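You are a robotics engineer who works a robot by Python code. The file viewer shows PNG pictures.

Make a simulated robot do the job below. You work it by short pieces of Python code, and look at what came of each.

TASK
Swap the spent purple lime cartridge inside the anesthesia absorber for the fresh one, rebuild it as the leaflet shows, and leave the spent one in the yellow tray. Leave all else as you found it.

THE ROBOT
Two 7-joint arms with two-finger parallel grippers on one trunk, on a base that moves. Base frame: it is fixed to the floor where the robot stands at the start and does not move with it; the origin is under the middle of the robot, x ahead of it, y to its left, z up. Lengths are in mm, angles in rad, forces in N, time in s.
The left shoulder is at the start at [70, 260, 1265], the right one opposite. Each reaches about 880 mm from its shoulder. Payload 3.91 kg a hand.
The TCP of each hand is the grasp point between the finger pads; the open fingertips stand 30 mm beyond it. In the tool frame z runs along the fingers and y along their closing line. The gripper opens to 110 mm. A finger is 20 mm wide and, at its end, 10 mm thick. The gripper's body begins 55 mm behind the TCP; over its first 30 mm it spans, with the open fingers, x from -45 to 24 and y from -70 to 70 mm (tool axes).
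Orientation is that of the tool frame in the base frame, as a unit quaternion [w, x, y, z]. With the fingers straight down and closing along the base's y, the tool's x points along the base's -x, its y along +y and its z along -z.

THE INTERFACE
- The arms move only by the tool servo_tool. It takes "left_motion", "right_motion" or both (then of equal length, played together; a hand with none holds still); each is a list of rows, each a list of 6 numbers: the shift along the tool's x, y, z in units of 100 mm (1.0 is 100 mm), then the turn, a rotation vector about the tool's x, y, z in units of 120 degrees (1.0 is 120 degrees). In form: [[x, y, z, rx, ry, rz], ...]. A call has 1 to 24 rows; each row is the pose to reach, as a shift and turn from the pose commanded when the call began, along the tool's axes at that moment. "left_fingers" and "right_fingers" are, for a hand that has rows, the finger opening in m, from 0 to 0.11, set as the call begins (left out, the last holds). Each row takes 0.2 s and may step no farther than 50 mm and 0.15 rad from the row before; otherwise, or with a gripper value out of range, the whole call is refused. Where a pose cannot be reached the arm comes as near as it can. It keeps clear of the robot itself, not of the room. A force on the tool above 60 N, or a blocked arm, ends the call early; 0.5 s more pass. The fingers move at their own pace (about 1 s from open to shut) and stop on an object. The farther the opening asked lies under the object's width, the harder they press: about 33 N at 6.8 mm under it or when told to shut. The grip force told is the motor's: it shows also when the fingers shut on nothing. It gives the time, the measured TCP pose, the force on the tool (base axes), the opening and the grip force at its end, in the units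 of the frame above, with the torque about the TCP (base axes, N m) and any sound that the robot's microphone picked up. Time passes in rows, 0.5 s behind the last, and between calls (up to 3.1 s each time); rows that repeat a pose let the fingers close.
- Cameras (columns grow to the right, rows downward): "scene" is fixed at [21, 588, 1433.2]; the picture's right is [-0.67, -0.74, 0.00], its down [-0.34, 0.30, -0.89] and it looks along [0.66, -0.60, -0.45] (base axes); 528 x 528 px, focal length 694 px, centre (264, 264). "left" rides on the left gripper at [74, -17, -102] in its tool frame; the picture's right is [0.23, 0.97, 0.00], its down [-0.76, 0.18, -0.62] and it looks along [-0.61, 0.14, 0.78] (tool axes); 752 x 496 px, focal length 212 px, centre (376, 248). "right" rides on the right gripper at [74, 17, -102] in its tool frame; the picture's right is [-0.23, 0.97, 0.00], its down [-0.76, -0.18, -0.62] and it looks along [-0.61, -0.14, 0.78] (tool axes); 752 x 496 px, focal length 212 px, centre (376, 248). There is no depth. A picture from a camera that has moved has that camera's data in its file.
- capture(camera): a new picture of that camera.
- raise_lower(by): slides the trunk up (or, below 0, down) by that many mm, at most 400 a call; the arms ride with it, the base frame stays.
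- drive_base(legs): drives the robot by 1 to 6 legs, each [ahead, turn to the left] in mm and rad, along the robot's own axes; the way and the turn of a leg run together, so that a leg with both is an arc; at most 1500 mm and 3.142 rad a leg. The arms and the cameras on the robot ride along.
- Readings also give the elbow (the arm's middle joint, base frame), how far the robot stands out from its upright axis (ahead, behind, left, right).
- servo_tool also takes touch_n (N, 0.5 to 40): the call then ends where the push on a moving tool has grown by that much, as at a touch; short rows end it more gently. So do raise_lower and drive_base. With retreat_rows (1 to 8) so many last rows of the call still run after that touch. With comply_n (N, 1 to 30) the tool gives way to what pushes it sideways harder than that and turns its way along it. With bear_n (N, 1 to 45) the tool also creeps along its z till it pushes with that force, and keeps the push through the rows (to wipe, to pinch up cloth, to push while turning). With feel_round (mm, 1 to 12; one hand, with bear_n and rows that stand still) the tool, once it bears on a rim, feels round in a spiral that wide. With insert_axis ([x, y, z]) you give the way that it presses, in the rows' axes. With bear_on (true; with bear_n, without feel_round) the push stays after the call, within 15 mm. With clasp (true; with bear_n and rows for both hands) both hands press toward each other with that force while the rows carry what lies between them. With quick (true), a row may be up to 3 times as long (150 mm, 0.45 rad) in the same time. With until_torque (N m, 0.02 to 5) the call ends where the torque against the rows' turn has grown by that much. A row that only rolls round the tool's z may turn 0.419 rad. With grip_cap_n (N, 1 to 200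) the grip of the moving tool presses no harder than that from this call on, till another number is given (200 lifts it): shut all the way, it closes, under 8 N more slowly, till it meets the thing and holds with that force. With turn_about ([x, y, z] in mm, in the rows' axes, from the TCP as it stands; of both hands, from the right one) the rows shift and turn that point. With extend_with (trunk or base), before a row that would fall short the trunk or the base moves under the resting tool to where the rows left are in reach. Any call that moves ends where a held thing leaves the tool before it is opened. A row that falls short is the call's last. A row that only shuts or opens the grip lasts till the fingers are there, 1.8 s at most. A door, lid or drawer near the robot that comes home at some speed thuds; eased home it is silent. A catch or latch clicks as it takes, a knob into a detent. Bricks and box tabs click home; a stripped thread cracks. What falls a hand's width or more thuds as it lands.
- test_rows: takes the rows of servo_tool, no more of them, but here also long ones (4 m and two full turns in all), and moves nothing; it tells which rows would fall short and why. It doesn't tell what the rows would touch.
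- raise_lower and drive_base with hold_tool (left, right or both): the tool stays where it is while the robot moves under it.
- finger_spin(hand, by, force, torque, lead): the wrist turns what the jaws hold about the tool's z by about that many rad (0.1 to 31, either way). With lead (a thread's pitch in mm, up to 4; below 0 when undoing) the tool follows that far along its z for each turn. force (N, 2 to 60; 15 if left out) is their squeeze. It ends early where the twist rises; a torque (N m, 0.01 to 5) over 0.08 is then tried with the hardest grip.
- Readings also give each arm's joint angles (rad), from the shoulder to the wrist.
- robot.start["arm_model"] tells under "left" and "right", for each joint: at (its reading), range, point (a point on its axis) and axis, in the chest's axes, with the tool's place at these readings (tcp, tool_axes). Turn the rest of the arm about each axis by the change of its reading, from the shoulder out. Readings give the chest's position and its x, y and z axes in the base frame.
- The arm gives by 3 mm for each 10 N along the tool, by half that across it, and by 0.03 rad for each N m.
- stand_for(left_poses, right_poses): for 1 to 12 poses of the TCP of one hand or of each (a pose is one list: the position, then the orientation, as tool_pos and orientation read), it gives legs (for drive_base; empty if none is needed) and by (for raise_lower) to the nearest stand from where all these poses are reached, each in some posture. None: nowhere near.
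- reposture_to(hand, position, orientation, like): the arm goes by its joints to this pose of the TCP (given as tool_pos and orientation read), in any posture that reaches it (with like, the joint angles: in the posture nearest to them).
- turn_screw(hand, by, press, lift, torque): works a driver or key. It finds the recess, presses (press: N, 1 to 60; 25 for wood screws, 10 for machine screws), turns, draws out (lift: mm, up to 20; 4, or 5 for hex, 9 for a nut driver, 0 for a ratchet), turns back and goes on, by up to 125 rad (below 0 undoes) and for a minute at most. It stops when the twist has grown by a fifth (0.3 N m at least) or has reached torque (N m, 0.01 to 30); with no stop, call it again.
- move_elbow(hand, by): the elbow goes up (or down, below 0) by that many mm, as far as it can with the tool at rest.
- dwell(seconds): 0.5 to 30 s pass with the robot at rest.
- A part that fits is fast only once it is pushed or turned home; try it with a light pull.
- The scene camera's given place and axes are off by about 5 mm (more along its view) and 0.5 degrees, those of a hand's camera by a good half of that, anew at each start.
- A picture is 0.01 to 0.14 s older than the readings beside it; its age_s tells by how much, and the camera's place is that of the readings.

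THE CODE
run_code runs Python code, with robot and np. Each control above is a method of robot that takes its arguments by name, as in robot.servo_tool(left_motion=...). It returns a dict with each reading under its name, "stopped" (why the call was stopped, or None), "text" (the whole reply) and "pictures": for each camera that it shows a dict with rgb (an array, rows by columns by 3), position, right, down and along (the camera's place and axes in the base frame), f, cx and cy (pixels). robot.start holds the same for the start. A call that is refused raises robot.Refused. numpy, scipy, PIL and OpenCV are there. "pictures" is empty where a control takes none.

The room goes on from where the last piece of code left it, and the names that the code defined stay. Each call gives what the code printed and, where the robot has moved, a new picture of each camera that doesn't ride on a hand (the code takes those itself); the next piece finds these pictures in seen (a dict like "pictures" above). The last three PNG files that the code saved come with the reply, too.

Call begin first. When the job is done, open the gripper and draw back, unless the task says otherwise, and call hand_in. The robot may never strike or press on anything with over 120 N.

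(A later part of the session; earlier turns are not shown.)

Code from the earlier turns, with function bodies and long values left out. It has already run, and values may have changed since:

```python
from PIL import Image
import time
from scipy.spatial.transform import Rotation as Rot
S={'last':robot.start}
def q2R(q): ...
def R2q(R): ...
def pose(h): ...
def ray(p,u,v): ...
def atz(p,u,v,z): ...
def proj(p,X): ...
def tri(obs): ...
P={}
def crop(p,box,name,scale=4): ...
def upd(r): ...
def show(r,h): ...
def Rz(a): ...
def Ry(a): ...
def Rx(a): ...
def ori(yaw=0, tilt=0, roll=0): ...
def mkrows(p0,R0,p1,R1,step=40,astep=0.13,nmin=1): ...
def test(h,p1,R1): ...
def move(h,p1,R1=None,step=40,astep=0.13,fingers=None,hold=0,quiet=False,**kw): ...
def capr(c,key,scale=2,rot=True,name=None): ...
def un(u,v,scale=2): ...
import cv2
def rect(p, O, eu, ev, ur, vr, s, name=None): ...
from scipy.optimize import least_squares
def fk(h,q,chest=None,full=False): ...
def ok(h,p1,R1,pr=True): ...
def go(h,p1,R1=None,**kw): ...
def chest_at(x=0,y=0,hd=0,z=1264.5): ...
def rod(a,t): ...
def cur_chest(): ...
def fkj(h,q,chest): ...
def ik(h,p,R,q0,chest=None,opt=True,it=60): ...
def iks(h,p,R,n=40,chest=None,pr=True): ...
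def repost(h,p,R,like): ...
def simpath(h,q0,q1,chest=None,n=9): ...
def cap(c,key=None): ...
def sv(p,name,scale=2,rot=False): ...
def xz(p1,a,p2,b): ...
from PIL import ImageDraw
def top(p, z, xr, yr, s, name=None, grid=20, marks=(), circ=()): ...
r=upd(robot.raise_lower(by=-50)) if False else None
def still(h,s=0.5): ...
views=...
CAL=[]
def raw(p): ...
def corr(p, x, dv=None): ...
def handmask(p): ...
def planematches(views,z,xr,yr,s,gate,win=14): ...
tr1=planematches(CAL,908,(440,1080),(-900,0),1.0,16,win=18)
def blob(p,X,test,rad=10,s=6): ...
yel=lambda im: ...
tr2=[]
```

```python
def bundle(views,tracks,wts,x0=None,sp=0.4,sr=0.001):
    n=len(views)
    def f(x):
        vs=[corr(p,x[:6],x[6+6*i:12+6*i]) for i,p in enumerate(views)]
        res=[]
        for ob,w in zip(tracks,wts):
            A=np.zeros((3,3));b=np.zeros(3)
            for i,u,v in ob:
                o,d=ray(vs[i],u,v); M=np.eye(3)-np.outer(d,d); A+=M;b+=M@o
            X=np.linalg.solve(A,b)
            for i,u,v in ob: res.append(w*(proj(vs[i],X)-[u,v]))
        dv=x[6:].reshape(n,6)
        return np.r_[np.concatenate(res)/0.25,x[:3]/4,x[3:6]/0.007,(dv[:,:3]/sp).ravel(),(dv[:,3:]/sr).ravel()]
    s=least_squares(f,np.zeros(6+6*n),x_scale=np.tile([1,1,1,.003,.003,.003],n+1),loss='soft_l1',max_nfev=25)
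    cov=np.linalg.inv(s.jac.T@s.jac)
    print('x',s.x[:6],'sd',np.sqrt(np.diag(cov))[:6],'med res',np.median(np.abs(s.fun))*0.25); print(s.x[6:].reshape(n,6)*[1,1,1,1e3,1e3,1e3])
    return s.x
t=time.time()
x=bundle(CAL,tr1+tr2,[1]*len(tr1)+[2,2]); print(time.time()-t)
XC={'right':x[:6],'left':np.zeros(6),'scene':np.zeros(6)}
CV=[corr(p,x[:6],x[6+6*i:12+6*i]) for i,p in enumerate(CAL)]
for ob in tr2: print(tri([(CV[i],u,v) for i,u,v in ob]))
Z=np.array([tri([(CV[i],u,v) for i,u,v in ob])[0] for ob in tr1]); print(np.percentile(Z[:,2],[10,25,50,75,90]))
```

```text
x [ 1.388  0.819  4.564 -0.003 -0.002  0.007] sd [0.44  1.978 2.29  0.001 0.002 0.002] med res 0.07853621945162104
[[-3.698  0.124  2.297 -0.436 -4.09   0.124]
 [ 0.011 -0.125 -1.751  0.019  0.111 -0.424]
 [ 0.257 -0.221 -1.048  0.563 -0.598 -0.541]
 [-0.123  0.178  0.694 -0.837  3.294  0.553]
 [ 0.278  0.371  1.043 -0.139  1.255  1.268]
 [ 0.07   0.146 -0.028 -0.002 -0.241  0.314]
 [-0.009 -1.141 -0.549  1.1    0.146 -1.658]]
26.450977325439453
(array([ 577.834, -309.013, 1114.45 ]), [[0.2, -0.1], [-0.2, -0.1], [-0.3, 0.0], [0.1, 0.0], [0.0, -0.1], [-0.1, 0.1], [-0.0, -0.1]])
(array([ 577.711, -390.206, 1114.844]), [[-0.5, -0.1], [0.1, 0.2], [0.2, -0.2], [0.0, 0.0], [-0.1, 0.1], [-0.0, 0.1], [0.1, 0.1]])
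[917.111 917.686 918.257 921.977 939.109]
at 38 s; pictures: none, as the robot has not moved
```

```python
r=go('right',[570,-600,1250],ori(90,0))
r=go('right',[570,-640,1120],ori(0,0))
still('right',1.0); p=cap('right','c7'); CAL.append(p); sv(p,'a.png',rot=True)
r=go('right',[570,-640,975],ori(0,0),fingers=0.0)
r=move('right',[570,-640,930],ori(0,0),step=2,touch_n=3); print(r['text'])
r=still('right',0.5); show(r,'right')
```

```text
right t 41.5 stop: None pos [571.7, -598.8, 1250.6] F [0.6, -0.7, 1.0] T [-0.02, -0.01, -0.02] w 110.0 g 0.0
right t 44.6 stop: None pos [568.0, -640.8, 1118.2] F [0.5, 0.1, 0.0] T [-0.02, 0.02, -0.02] w 110.0 g 0.1
right t 47.0 stop: None pos [574.3, -642.7, 976.6] F [-0.1, -0.1, -0.5] T [-0.01, -0.03, -0.01] w 0.0 g 16.5
right t 50.6 stop: stopped in row 15 (right hand): the force on the tool changed by as much as was asked; the commanded pose now lies on the row's line, as far along as the tool got pos [571.3, -639.7, 950.4] F [0.2, -0.2, -0.5] T [-0.03, -0.02, -0.02] w 0.0 g 16.4
t: 50.6
left_tool_pos: [530.6, 199.2, 1387.5]
left_orientation: [0.174, -0.001, 0.985, -0.001]
left_force: [-0.6, 0.2, 0.0]
left_ft_torque: [0.01, -0.01, 0.0]
left_gripper_width: 110.0
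left_grasp_force: 0.0
left_joint angles: [2.745, 0.389, -2.327, 2.238, -0.827, 0.38, -3.012]
left_elbow: [306.3, 385.5, 1727.1]
right_tool_pos: [571.3, -639.7, 950.4]
right_orientation: [0.0, 0.002, 1.0, -0.001]
right_force: [0.2, -0.2, -0.5]
right_ft_torque: [-0.03, -0.02, -0.02]
right_gripper_width: 0.0
right_grasp_force: 16.4
right_joint angles: [1.349, 0.955, -2.096, 0.878, -0.92, 0.319, 1.642]
right_elbow: [378.9, -552.4, 1338.2]
right joints allow a turn about the tool's z of: [1.745, -4.887]
trunk travel left (down, up): [-916.0, 24.0]
robot x, y, heading: [79.2, 1.4, 0.004]
stands out: [537.0, 284.0, 459.0, 695.0]
chest position: [78.6, -0.4, 1407.0]
chest axes: [[1.0, 0.0002, -0.0001], [-0.0002, 1.0, 0.0001], [0.0001, -0.0001, 1.0]]
stopped in row 15 (right hand): the force on the tool changed by as much as was asked; the commanded pose now lies on the row's line, as far along as the tool got
right t 51.1 stop: None pos [571.3, -639.7, 950.4] F [-0.3, 0.2, 0.6] T [0.01, 0.0, -0.01] w 0.0 g 16.4
at 51 s; pictures: scene, a.png
```

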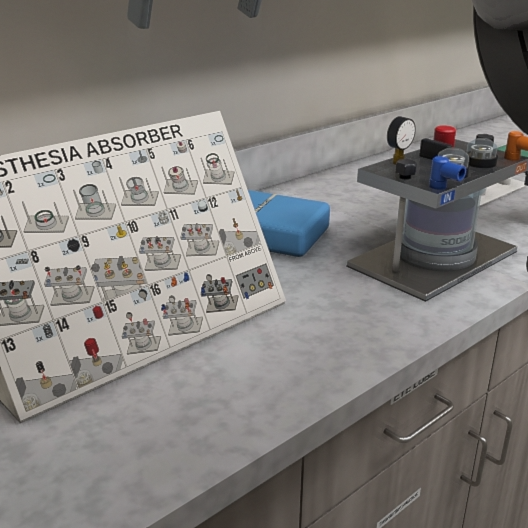

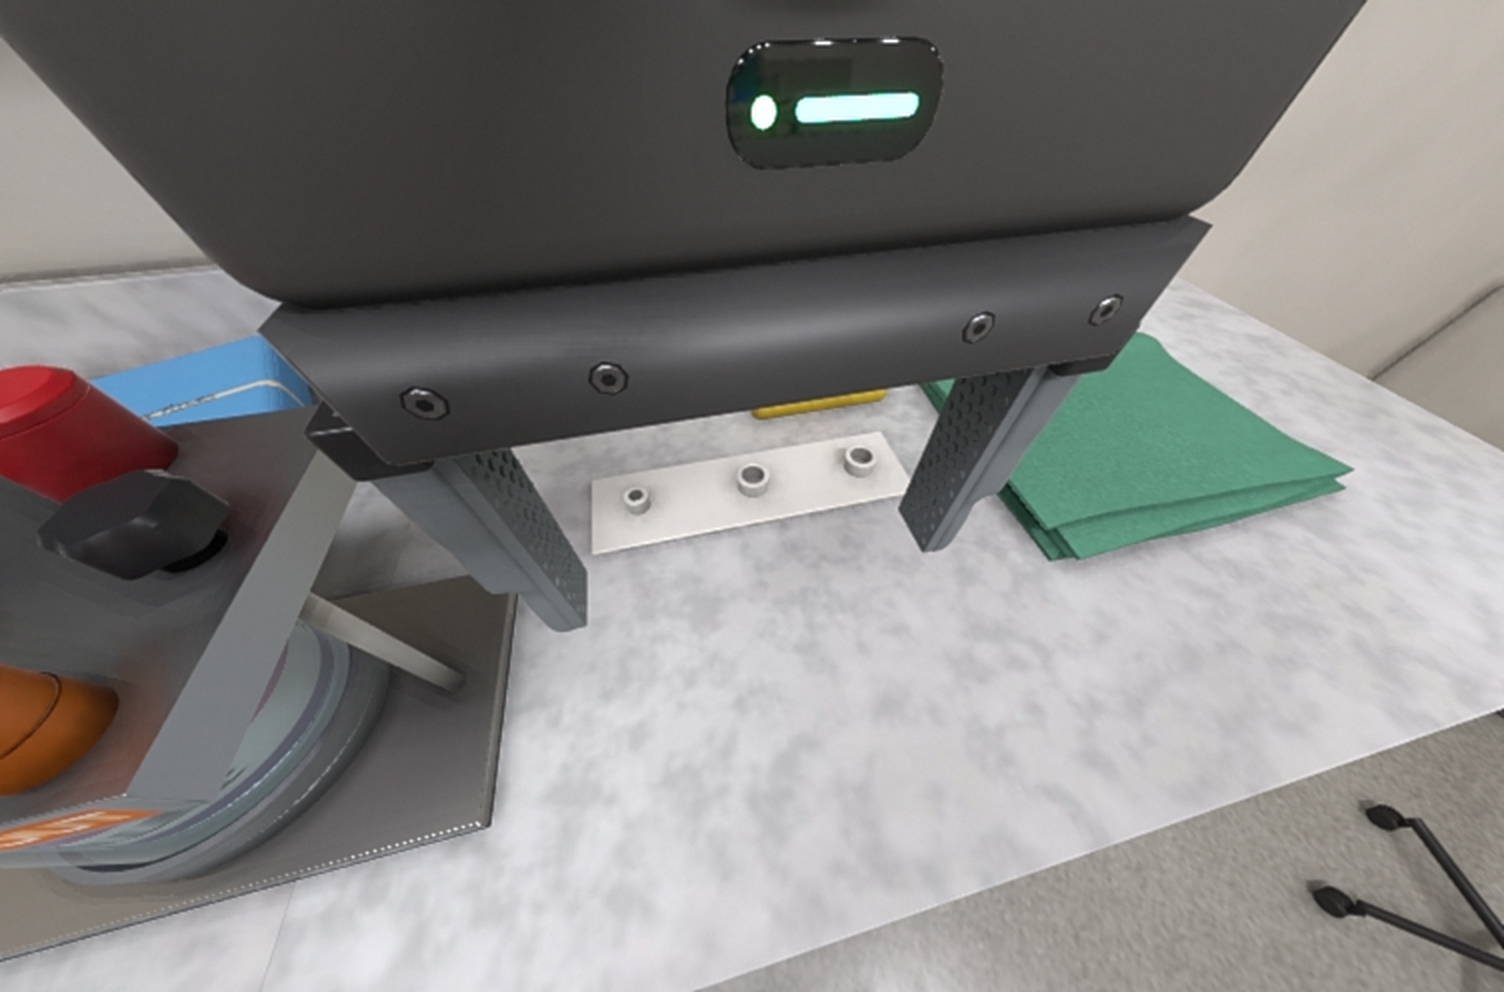

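```python
CMD={'left':None,'right':None}
def cpose(h):
    if CMD[h] is None:
        still(h,0.5); CMD[h]=pose(h)
    return CMD[h]
def err(h):
    p,R=pose(h); c,Rc=CMD[h]; return (p-c).round(1),np.degrees(Rot.from_matrix(R@Rc.T).as_rotvec()).round(2)
def show(r,h):
    s=r.get('stopped')
    print(h,'t',r.get('t'),('STOP: '+s[:110]) if s else '','pos',r.get(h+'_tool_pos'),'F',r.get(h+'_force'),'T',r.get(h+'_ft_torque'),'w',r.get(h+'_gripper_width'),'g',r.get(h+'_grasp_force'),('err %s %s'%err(h)) if CMD[h] else '')
    known=('t:','left_','right_','right joints','left joints','trunk','robot x','stands','chest','stopped')
    for l in r['text'].split('\n'):
        if (not l.startswith(known)) or ('mean' in l and l.startswith(h)): print('    >>',l)
def ok(h,p1,R1,pr=True):
    p0,R0=cpose(h); rows=mkrows(p0,R0,p1,R1)
    if len(rows)>24: rows=[rows[int(round(i))] for i in np.linspace(0,len(rows)-1,24)]
    r=robot.test_rows(**{h+'_motion':rows})
    g='every row is in reach' in r['text']
    if not g and pr: print('NOT OK',np.round(p1),r['text'])
    return g
def move(h,p1,R1=None,step=35,astep=0.12,fingers=None,hold=2,quiet=False,**kw):
    p0,R0=cpose(h); p1=np.array(p1,float)
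    if R1 is None: R1=R0
    while True:
        p0,R0=cpose(h)
        rows=mkrows(p0,R0,p1,R1,step,astep)
        last=len(rows)+hold<=24
        rows=rows+[rows[-1]]*hold if last else rows[:min(24,len(rows)-1)]
        a={h+'_motion':rows}
        if fingers is not None: a[h+'_fingers']=fingers
        r=upd(robot.servo_tool(**a,**kw))
        e=np.array(rows[-1]); CMD[h]=(p0+R0@e[:3]*100,R0@Rot.from_rotvec(e[3:]*np.radians(120)).as_matrix())
        if r['stopped'] or any(k in kw for k in('bear_n','comply_n','feel_round')): CMD[h]=None
        if last or r['stopped']: break
    if not quiet or r['stopped']: show(r,h)
    return r
def go(h,p1,R1=None,**kw):
    if R1 is None: R1=cpose(h)[1]
    if not ok(h,p1,R1): raise RuntimeError('unreachable')
    return move(h,p1,R1,**kw)
def rel(h,d,**kw): return go(h,cpose(h)[0]+np.array(d,float),**kw)
def grip(h,w,n=3,**kw): return move(h,cpose(h)[0],fingers=w,hold=n,**kw)
for i in range(3): r=rel('right',[0,0,-0.7],hold=3)
r=rel('right',[0,0,25])
```

```text
right t 52.4  pos [571.7, -639.3, 950.4] F [-1.3, 0.0, 3.3] T [0.02, -0.02, 0.01] w 0.0 g 15.6 err [0.4 0.4 0.7] [-0.   -0.11  0.  ]
    >> right_mean force: [-0.64, -0.11, 2.03]
right t 53.3  pos [571.7, -639.3, 950.4] F [-0.7, -0.9, 2.5] T [0.0, -0.02, 0.0] w 0.0 g 15.9 err [0.4 0.4 1.4] [-0.   -0.11  0.  ]
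    >> right_mean force: [-0.05, -0.59, 2.84]
right t 54.2  pos [571.7, -639.3, 950.4] F [-0.1, -0.5, 5.2] T [-0.01, -0.03, 0.02] w 0.0 g 16.3 err [0.4 0.4 2.1] [-0.   -0.11  0.  ]
    >> right_mean force: [-0.43, -0.41, 5.34]
right t 55.8  pos [571.0, -639.7, 975.1] F [0.5, -0.3, 0.9] T [-0.01, -0.01, 0.03] w 0.0 g 16.6 err [-0.3  0.   1.8] [0. 0. 0.]
    >> right_mean force: [0.0, 0.21, 0.08]
at 56 s; pictures: scene
```

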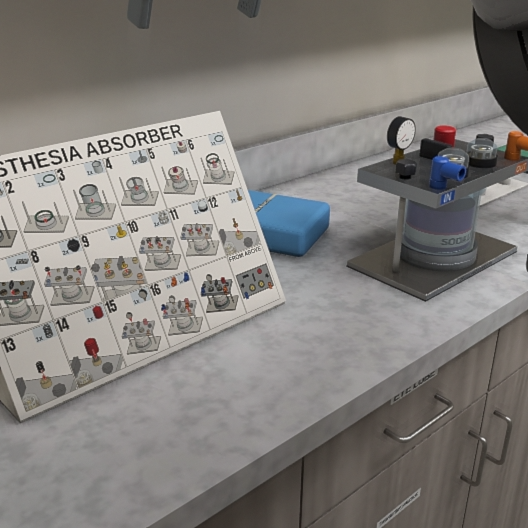

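```python
r=go('right',[570,-640,1120],ori(0,0),fingers=0.11)
r=go('right',[570,-600,1240],ori(0,0))
views=[([660,-470,1230],ori(0,0)),([660,-350,1235],ori(0,0)),([650,-240,1240],ori(0,0)),([560,-300,1240],ori(0,25)),([540,-400,1200],ori(0,35)),([580,-480,1220],ori(60,20))]
for i,(pp,R) in enumerate(views):
    if not ok('right',pp,R): continue
    move('right',pp,R); r=still('right',1.0); p=cap('right','d%d'%i); CAL.append(p); print(err('right'),S['last']['right_joint angles'])
sv(P['d4'],'a.png',rot=True); sv(P['d5'],'b.png',rot=True)
```

```text
right t 57.5  pos [568.7, -641.6, 1119.6] F [0.4, -0.1, -0.2] T [0.03, 0.0, 0.04] w 109.9 g 0.0 err [-1.3 -1.6 -0.4] [ 0.34 -0.11  0.34]
    >> right_mean force: [0.01, 0.25, 0.13]
right t 59.2  pos [568.4, -600.4, 1238.4] F [0.0, 0.7, 0.2] T [0.01, 0.0, -0.02] w 109.9 g 0.1 err [-1.6 -0.4 -1.6] [ 0.34 -0.11  0.34]
    >> right_mean force: [0.11, 0.17, 0.05]
right t 61.1  pos [657.4, -470.0, 1230.4] F [-0.3, -0.2, 0.1] T [0.01, 0.0, 0.02] w 109.9 g 0.1 err [-2.6 -0.   0.4] [ 0.34 -0.11  0.34]
    >> right_mean force: [0.24, 0.22, 0.19]
(array([-1.8,  0.2, -0.2]), array([ 0.34, -0.11,  0.34])) [2.039, 0.754, -2.218, 1.279, -1.363, 0.414, 2.026]
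right t 63.6  pos [655.3, -348.8, 1237.2] F [-0.8, 0.4, 0.2] T [-0.02, 0.03, 0.0] w 109.9 g 0.1 err [-4.7  1.2  2.2] [ 0.34 -0.11  0.34]
    >> right_mean force: [0.26, 0.53, 0.12]
(array([-4.8, -0.2,  2.6]), array([ 0.23, -0.11,  0.34])) [2.032, 0.63, -2.11, 1.504, -1.337, 0.386, 2.388]
right t 66.2  pos [644.5, -240.6, 1242.1] F [0.5, -0.7, 0.6] T [0.02, 0.03, 0.04] w 109.9 g 0.1 err [-5.5 -0.6  2.1] [ 0.34 -0.11  0.34]
    >> right_mean force: [-0.09, 0.71, 0.2]
(array([-5.5,  1.2,  2.1]), array([ 0.23, -0.11,  0.34])) [2.047, 0.454, -2.077, 1.614, -1.264, 0.412, 2.684]
NOT OK [ 560 -300 1240] right hand would fall short: row 4 (row 4: joint 5, 7 at its end (1 is at the shoulder); short by 8.0 mm and 0.035 rad; the last pose is in reach with the trunk moved by -100.0 mm; with extend_with the robot looks for a place from which the rows are in reach)
right t 69.3  pos [535.8, -399.3, 1201.6] F [0.0, -0.4, 0.0] T [0.03, -0.02, 0.0] w 109.9 g 0.1 err [-4.2  0.7  1.6] [ 0.25 -0.02 -0.04]
    >> right_mean force: [-0.13, -0.13, -0.35]
(array([-4.3,  0.3,  1.3]), array([ 0.25, -0.02, -0.04])) [2.093, 1.243, -2.128, 2.409, -1.127, -0.48, 2.637]
right t 72.9  pos [575.4, -480.3, 1220.7] F [0.5, 0.2, 0.6] T [-0.02, -0.02, -0.02] w 109.9 g 0.1 err [-4.6 -0.3  0.7] [ 0.32 -0.31  0.09]
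    >> right_mean force: [0.06, -0.27, -0.19]
(array([-4.6,  0. ,  0.8]), array([ 0.32, -0.31,  0.09])) [2.18, 1.201, -2.187, 1.703, -1.185, 0.389, 1.059]
at 74 s; pictures: scene, a.png, b.png
```

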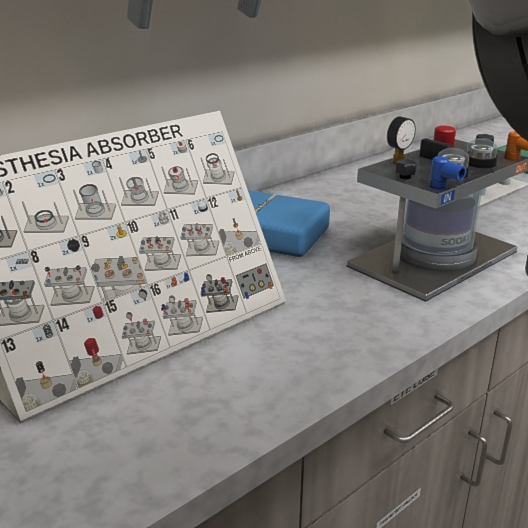

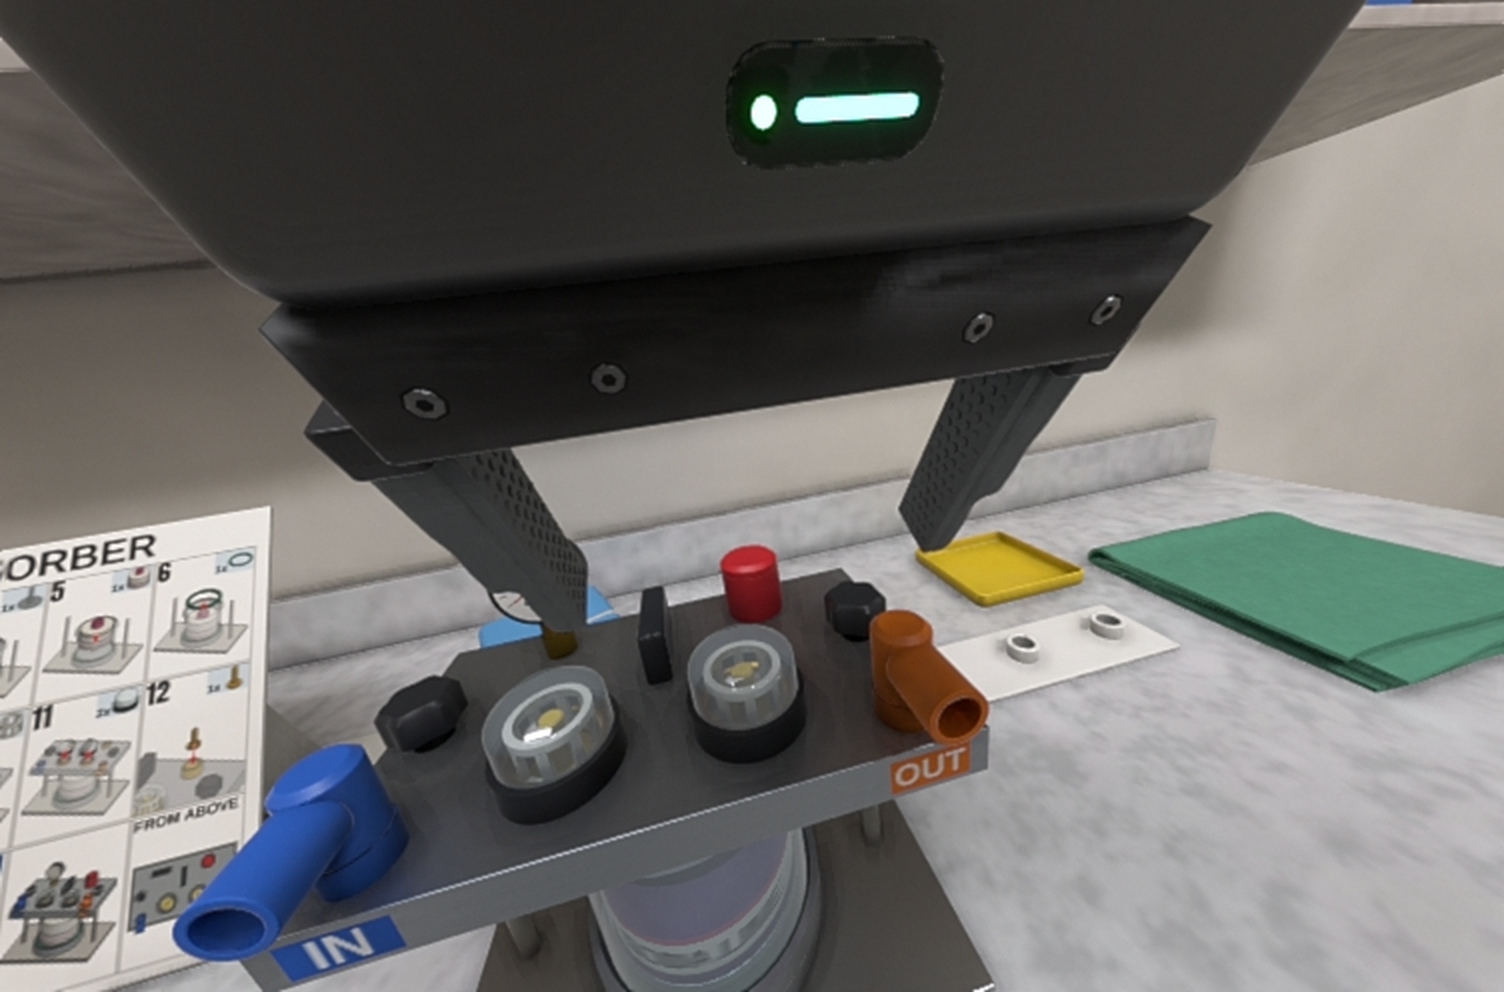

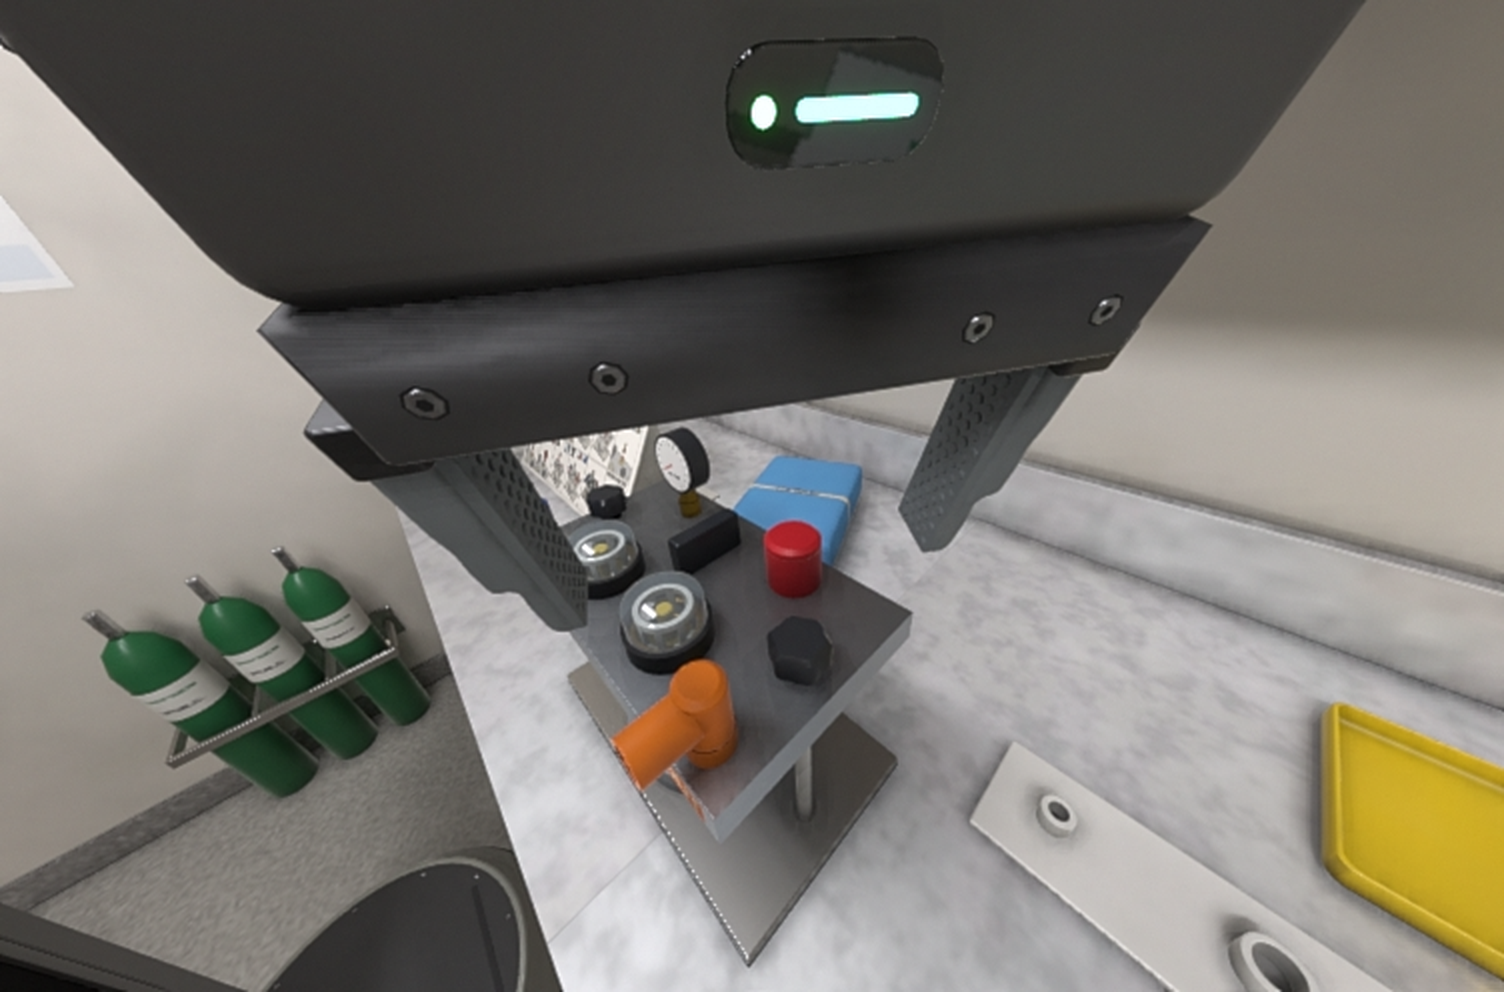

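```python
V=CAL[1:]
V0=[corr(p,XC['right']) for p in V]
tr1=planematches(V0,920,(440,1080),(-1000,0),1.0,10,win=18); print(len(tr1))
tr2=[]
for X in ([577.8,-309,1114.5],[577.7,-390.2,1114.5]):
    ob=[]
    for i,p in enumerate(V0):
        uv=proj(p,X)
        if i in (6,10,11) or not(5<uv[0]<746 and 5<uv[1]<490): continue
        b=blob(p,X,yel,9)
        if b is None: continue
        ob.append((i,*proj(p,b[0])))
    tr2.append(ob); print(len(ob))
Z=np.array([tri([(V0[i],u,v) for i,u,v in ob])[0] for ob in tr1]); print(np.percentile(Z[:,2],[10,25,50,75,90]))
onp=(np.abs(Z[:,2]-np.median(Z[:,2]))<2.5)&(Z[:,0]<1050)
def bundle(views,tracks,wts,zs,sp=0.6,sr=0.0015):
    n=len(views); I=np.array([o[0] for t in tracks for o in t]); K=np.array([k for k,t in enumerate(tracks) for o in t]); UV=np.array([o[1:] for t in tracks for o in t]); Wt=np.array(wts)[K]
    zs=np.array(zs,float); hz=np.isfinite(zs); f0=views[0]['f']; dc=np.c_[(UV-[376,248])/f0,np.ones(len(UV))]
    def f(x,ret=False):
        vs=[corr(p,x[:6],x[6+6*i:12+6*i]) for i,p in enumerate(views)]
        O=np.array([v['position'] for v in vs])[I]; C=np.array([np.c_[v['right'],v['down'],v['along']] for v in vs])[I]
        d=np.einsum('nij,nj->ni',C,dc); d/=np.linalg.norm(d,axis=1)[:,None]
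        M=np.eye(3)-d[:,:,None]*d[:,None,:]; A=np.zeros((len(tracks),3,3)); b=np.zeros((len(tracks),3))
        np.add.at(A,K,M); np.add.at(b,K,np.einsum('nij,nj->ni',M,O)); A[hz,2,2]+=100; b[hz,2]+=100*zs[hz]
        X=np.linalg.solve(A,b[...,None])[...,0]; c=np.einsum('nji,nj->ni',C,X[K]-O); res=(c[:,:2]/c[:,2:]-dc[:,:2])*f0*Wt[:,None]
        if ret: return X,res
        dv=x[6:].reshape(n,6); rob=lambda r:np.sign(r)*np.sqrt(2*np.log1p(r*r/2))
        return np.r_[rob(res.ravel()/0.25),x[:3]/4,x[3:6]/0.007,(dv[:,:3]/sp).ravel(),(dv[:,3:]/sr).ravel()]
    x0=np.zeros(6+6*n); x0[:6]=XC[views[0]['cam']]
    s=least_squares(f,x0,x_scale=np.tile([1,1,1,.003,.003,.003],n+1),max_nfev=60)
    cov=np.linalg.inv(s.jac.T@s.jac)
    print('x',s.x[:3],s.x[3:6]*1e3,'sd',np.sqrt(np.diag(cov))[:6]*[1,1,1,1e3,1e3,1e3],'med res',np.median(np.abs(f(s.x,True)[1]))); print(s.x[6:].reshape(n,6)*[1,1,1,1e3,1e3,1e3])
    return s.x
x=bundle(V,tr1+tr2,[1]*len(tr1)+[2,2],[920.2 if o else np.nan for o in onp]+[np.nan]*2)
CV=[corr(p,x[:6],x[6+6*i:12+6*i]) for i,p in enumerate(V)]
for ob in tr2: print(tri([(CV[i],u,v) for i,u,v in ob]))
```

```text
280
8
9
[919.862 920.938 922.363 925.138 934.187]
x [ 1.962 -0.195  6.068] [-3.415 -0.38   5.28 ] sd [0.241 0.446 0.578 0.542 1.055 1.072] med res 0.09822512670047163
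[[ 0.338 -0.083 -1.116  0.454 -0.017 -1.004]
 [ 0.075 -1.067 -0.637  0.103 -0.556 -0.717]
 [-0.112 -0.574  0.698 -0.586  2.123 -0.223]
 [ 0.393  0.273  1.319 -0.166  0.698  1.398]
 [ 0.141  0.556  0.377  0.625  0.248 -0.752]
 [-0.312 -0.478 -0.09   0.456  0.207 -1.644]
 [-0.222 -0.099 -0.922  0.023  1.429  1.121]
 [ 0.714  0.367 -0.454 -0.837 -0.969  1.125]
 [ 0.382  0.352 -0.162 -1.082 -0.084  1.618]
 [-0.183  0.623 -0.226  0.756 -1.656  0.125]
 [-0.785  0.465 -0.343  0.486  0.775 -0.131]
 [-0.431 -0.333  0.873  0.33  -0.188 -0.836]]
(array([ 577.8  , -309.688, 1115.816]), [[-0.3, 0.0], [0.0, 0.2], [-0.0, -0.1], [0.0, -0.1], [0.0, 0.1], [-0.1, -0.0], [0.1, -0.1], [-0.0, -0.1]])
(array([ 577.841, -389.899, 1115.691]), [[0.0, 0.0], [-0.1, -0.1], [-0.1, -0.0], [-0.1, 0.1], [-0.1, 0.0], [-0.1, 0.1], [-0.1, -0.1], [-0.2, -0.0], [-0.0, -0.0]])
at 74 s; pictures: none, as the robot has not moved
```

```python
XC['right']=x[:6].copy()
names=['c1','c2','c3','c4','c5','c6','c7','d0','d1','d2','d4','d5']
Q=dict(zip(names,CV))
def cap(c,key=None):
    p=robot.capture(camera=c)['pictures'][c]
    pp,RR=pose(c) if c!='scene' else (None,None)
    p['tcp']=pp;p['R']=RR;p['cam']=c
    q=corr(p,XC[c]); q['raw']=raw(p)
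    if key: P[key]=p; Q[key]=q
    return q
def mosaic(ims,name,cols=3):
    ims=[i if isinstance(i,Image.Image) else Image.fromarray(i) for i in ims]
    w=max(i.width for i in ims);h=max(i.height for i in ims); rows=-(-len(ims)//cols)
    M=Image.new('RGB',(w*cols,h*rows))
    for k,i in enumerate(ims): M.paste(i,((k%cols)*w,(k//cols)*h))
    M.save(name)
mosaic([top(Q[k],1112,(590,646),(-268,-212),7,grid=10) for k in ('d2','c2','c6','d1','d4','c4')],'a.png')
mosaic([top(Q[k],1112,(590,646),(-488,-432),7,grid=10) for k in ('d0','c1','c6','d1','d4','d5')],'b.png')
def side(p,O,eu,ur,zr,s,name=None,grid=10):
    im=Image.fromarray(rect(p,[O[0],O[1],0],eu,[0,0,1],ur,zr,s)); d=ImageDraw.Draw(im,'RGBA')
    f=lambda u,z:((u-ur[0])*s,(zr[1]-z)*s)
    for z in np.arange(np.ceil(zr[0]/grid)*grid,zr[1],grid): d.line([f(ur[0],z),f(ur[1],z)],fill=(0,255,255,60)); d.text((2,f(0,z)[1]-10),'%d'%z,fill=(255,0,0,255))
    for u in np.arange(np.ceil(ur[0]/grid)*grid,ur[1],grid): d.line([f(u,zr[0]),f(u,zr[1])],fill=(0,255,255,60)); d.text((f(u,0)[0]+1,2),'%d'%u,fill=(255,0,0,255))
    if name: im.save(name)
    return im
side(Q['d5'],[0,-357],[1,0,0],(590,720),(1070,1190),8,'c.png');
```

```text
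at 74 s; pictures: a.png, b.png, c.png
```

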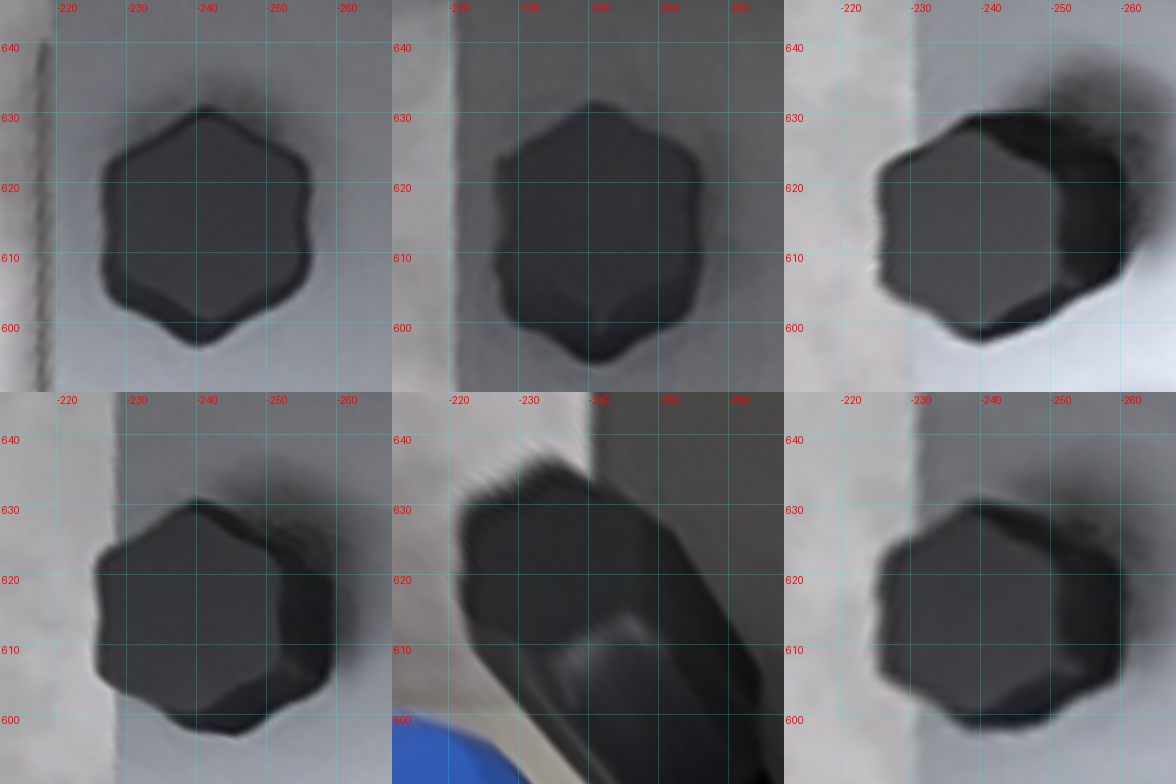

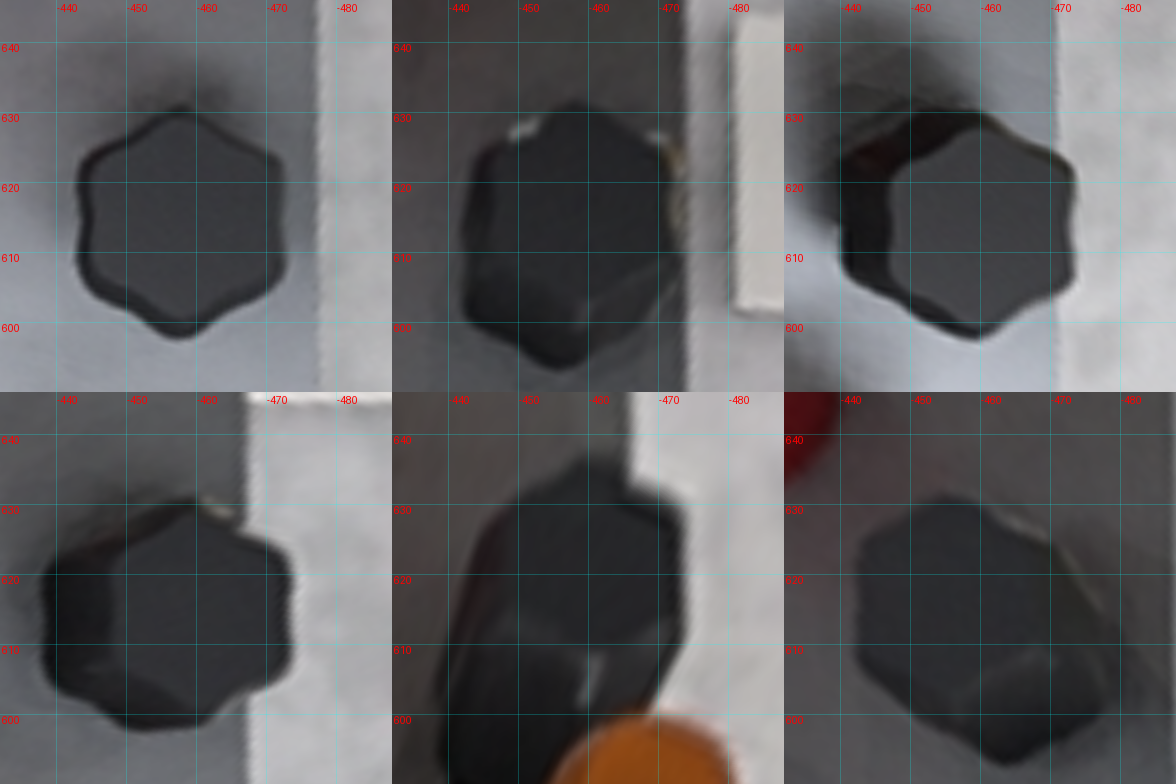

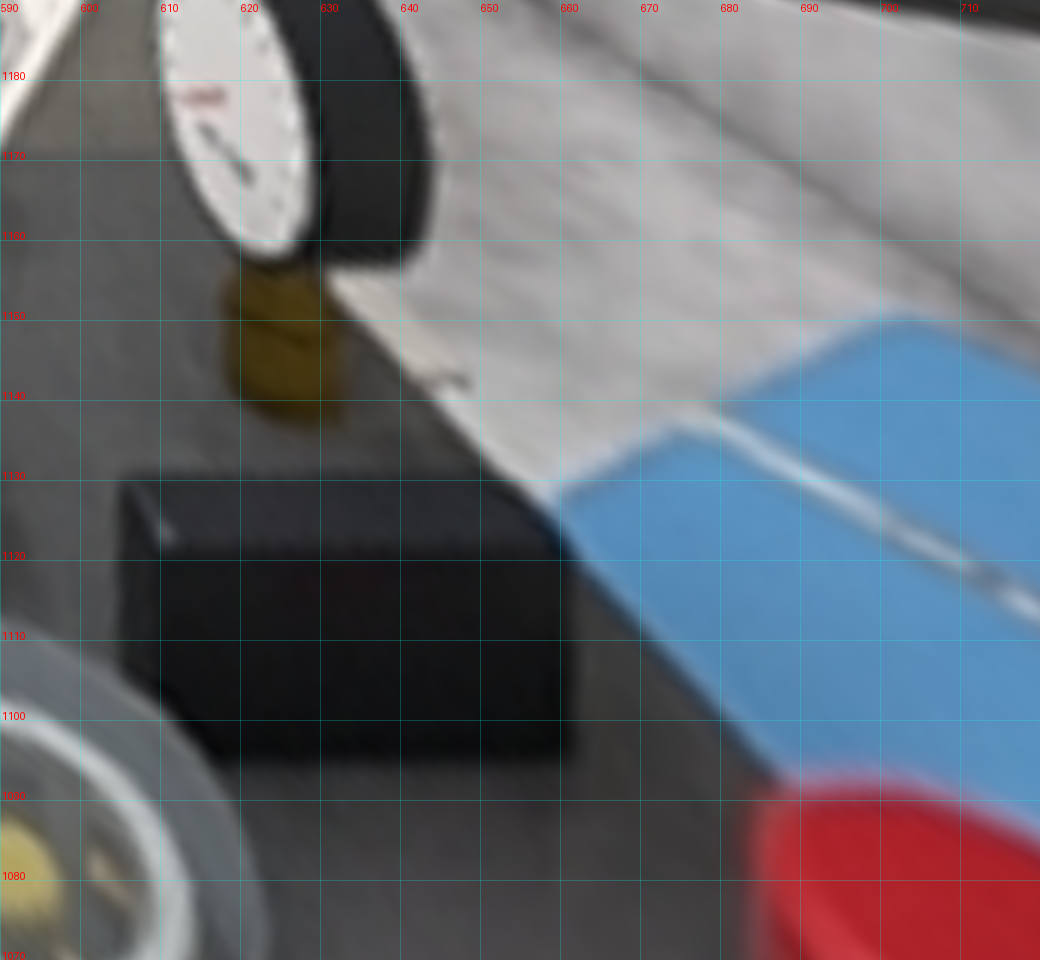

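```python
mosaic([top(Q[k],1118,(590,646),(-268,-212),5,grid=10) for k in ('d2','c2','c6','d4')]+[top(Q[k],1118,(590,646),(-488,-432),5,grid=10) for k in ('d0','c1','c6','d4')],'a.png',4)
top(Q['d1'],1094,(510,720),(-500,-200),4.5,'b.png',grid=10)
def trb(X,test,keys,rad):
    ob=[]
    for k in keys:
        b=blob(Q[k],X,test,rad,s=4)
        ob.append((Q[k],*proj(Q[k],b[0])))
    return tri(ob)
mosaic([side(Q['c1'],[661,0],[0,-1,0],(240,330),(1085,1200),6),side(Q['d5'],[0,-290],[1,0,0],(630,720),(1085,1200),6)],'c.png',2)
```

```text
at 74 s; pictures: a.png, b.png, c.png
```

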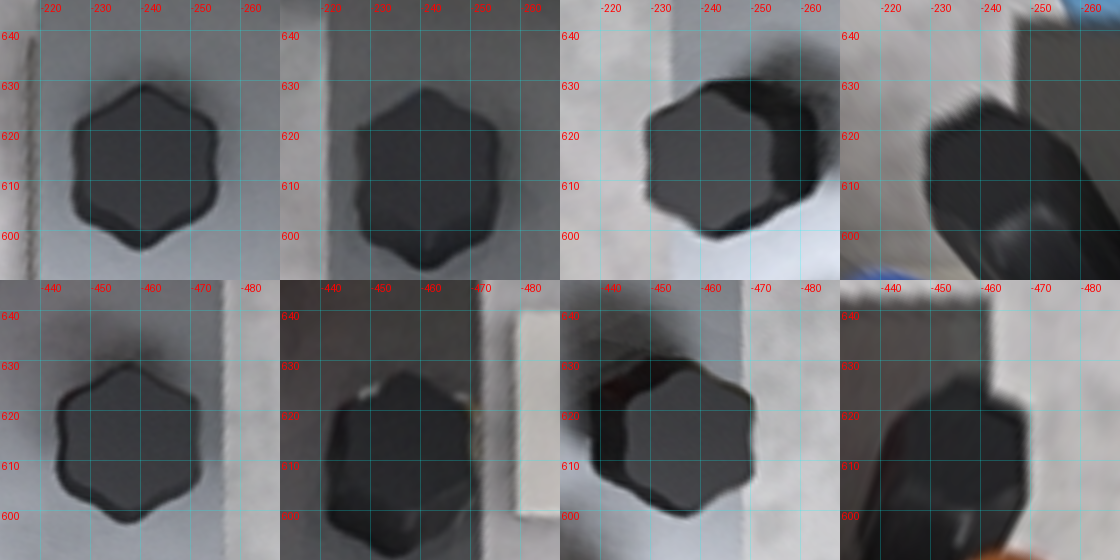

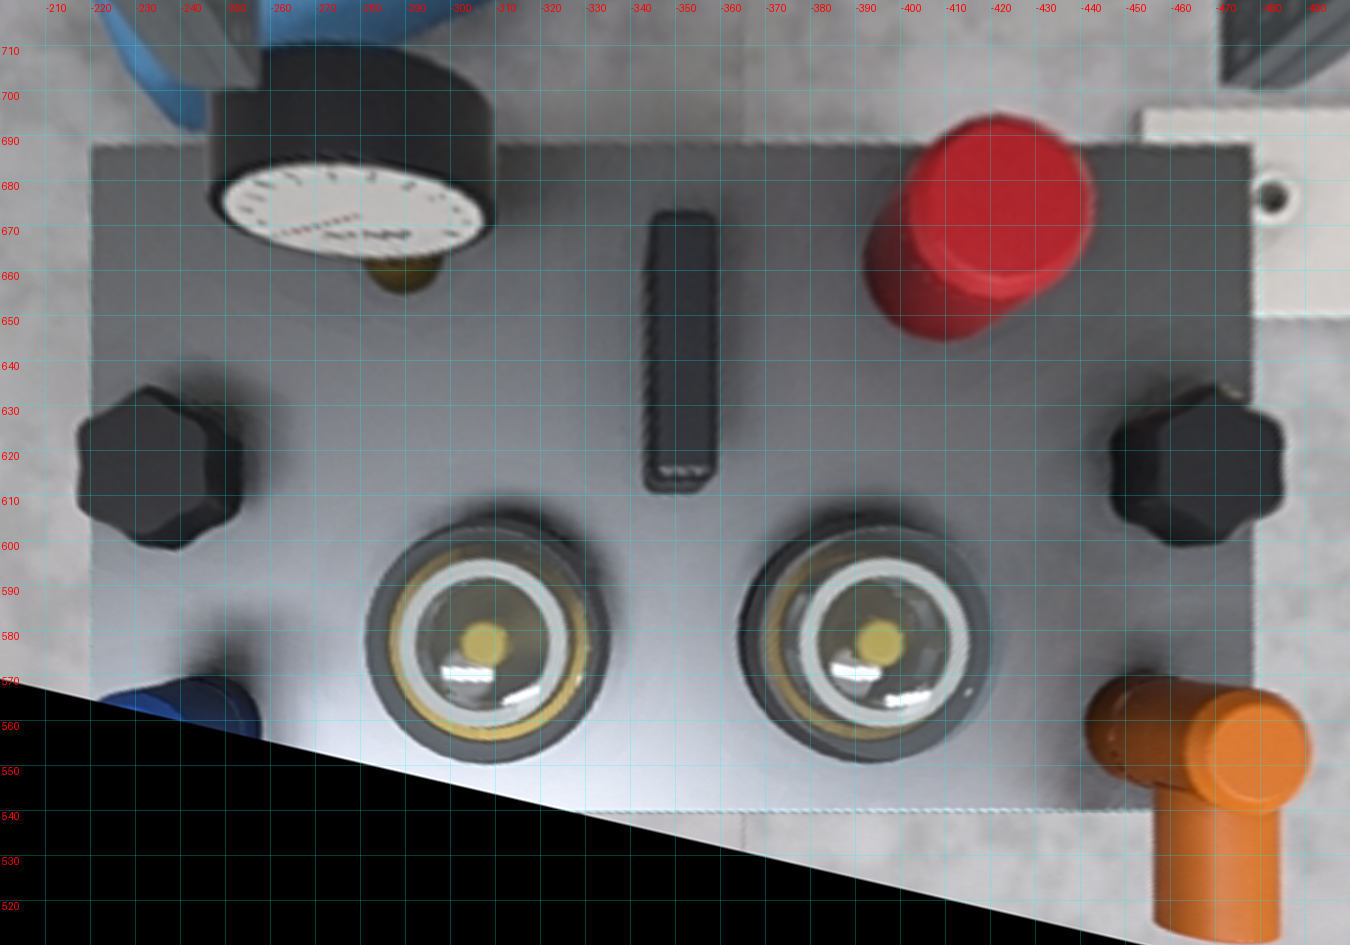

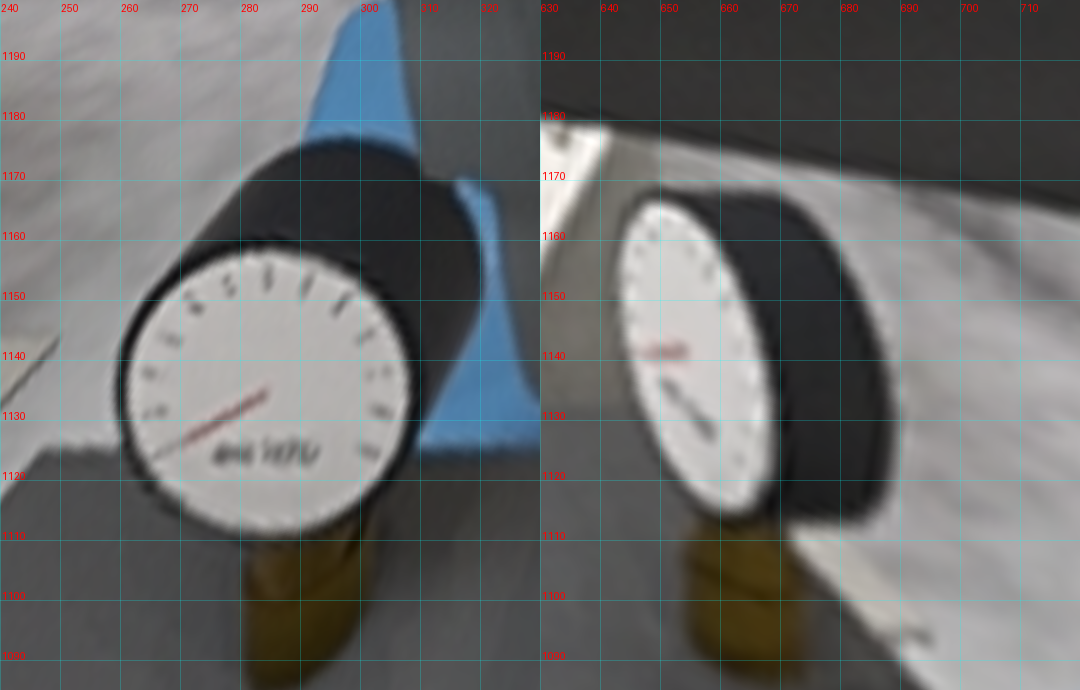

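```python
def sync(h,s=0.5):
    still(h,s); CMD[h]=pose(h); return CMD[h]
def goto(h,p1,R1=None,tol=0.7,atol=0.2,n=3,quiet=False,**kw):
    p1=np.array(p1,float)
    if R1 is None: R1=TG[h][1]
    TG[h]=(p1,R1); CMD[h]=None
    r=go(h,p1,R1,quiet=True,**kw)
    if r['stopped']: return r
    for i in range(n):
        r=still(h,0.5); p,R=pose(h); CMD[h]=(p,R)
        e=np.linalg.norm(p-p1); a=np.degrees(np.linalg.norm(Rot.from_matrix(R@R1.T).as_rotvec()))
        if (e<tol and a<atol) or i==n-1: break
        r=move(h,p1,R1,quiet=True)
        if r['stopped']: return r
    CMD[h]=(p1,R1)
    if not quiet: show(r,h)
    return r
TG={}
NR=np.array([614.2,-457.8]); NL=np.array([613.8,-241.3])
r=goto('right',[600,-460,1230],ori(0,0),n=1)
r=goto('right',[*NR,1165],ori(0,0),fingers=0.046)
p=cap('right','n0'); sv(p,'a.png',rot=True)
top(p,1117.5,(580,650),(-493,-423),10,'b.png',grid=10,circ=[(*NR,14.5),(*NR,16.7)]);
```

```text
right t 77.5  pos [600.5, -459.8, 1230.9] F [-0.4, 0.0, 0.1] T [-0.01, 0.0, -0.02] w 109.9 g 0.1 err [0.5 0.2 0.9] [-0.11  0.23  0.11]
    >> right_mean force: [-0.01, -0.05, -0.02]
right t 82.3  pos [615.3, -458.6, 1165.3] F [0.4, 0.4, 0.1] T [0.04, 0.0, -0.02] w 45.7 g 0.0 err [ 1.1 -0.8  0.3] [ 0.23  0.   -0.23]
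    >> right_mean force: [-0.02, 0.19, -0.11]
at 82 s; pictures: scene, a.png, b.png
```

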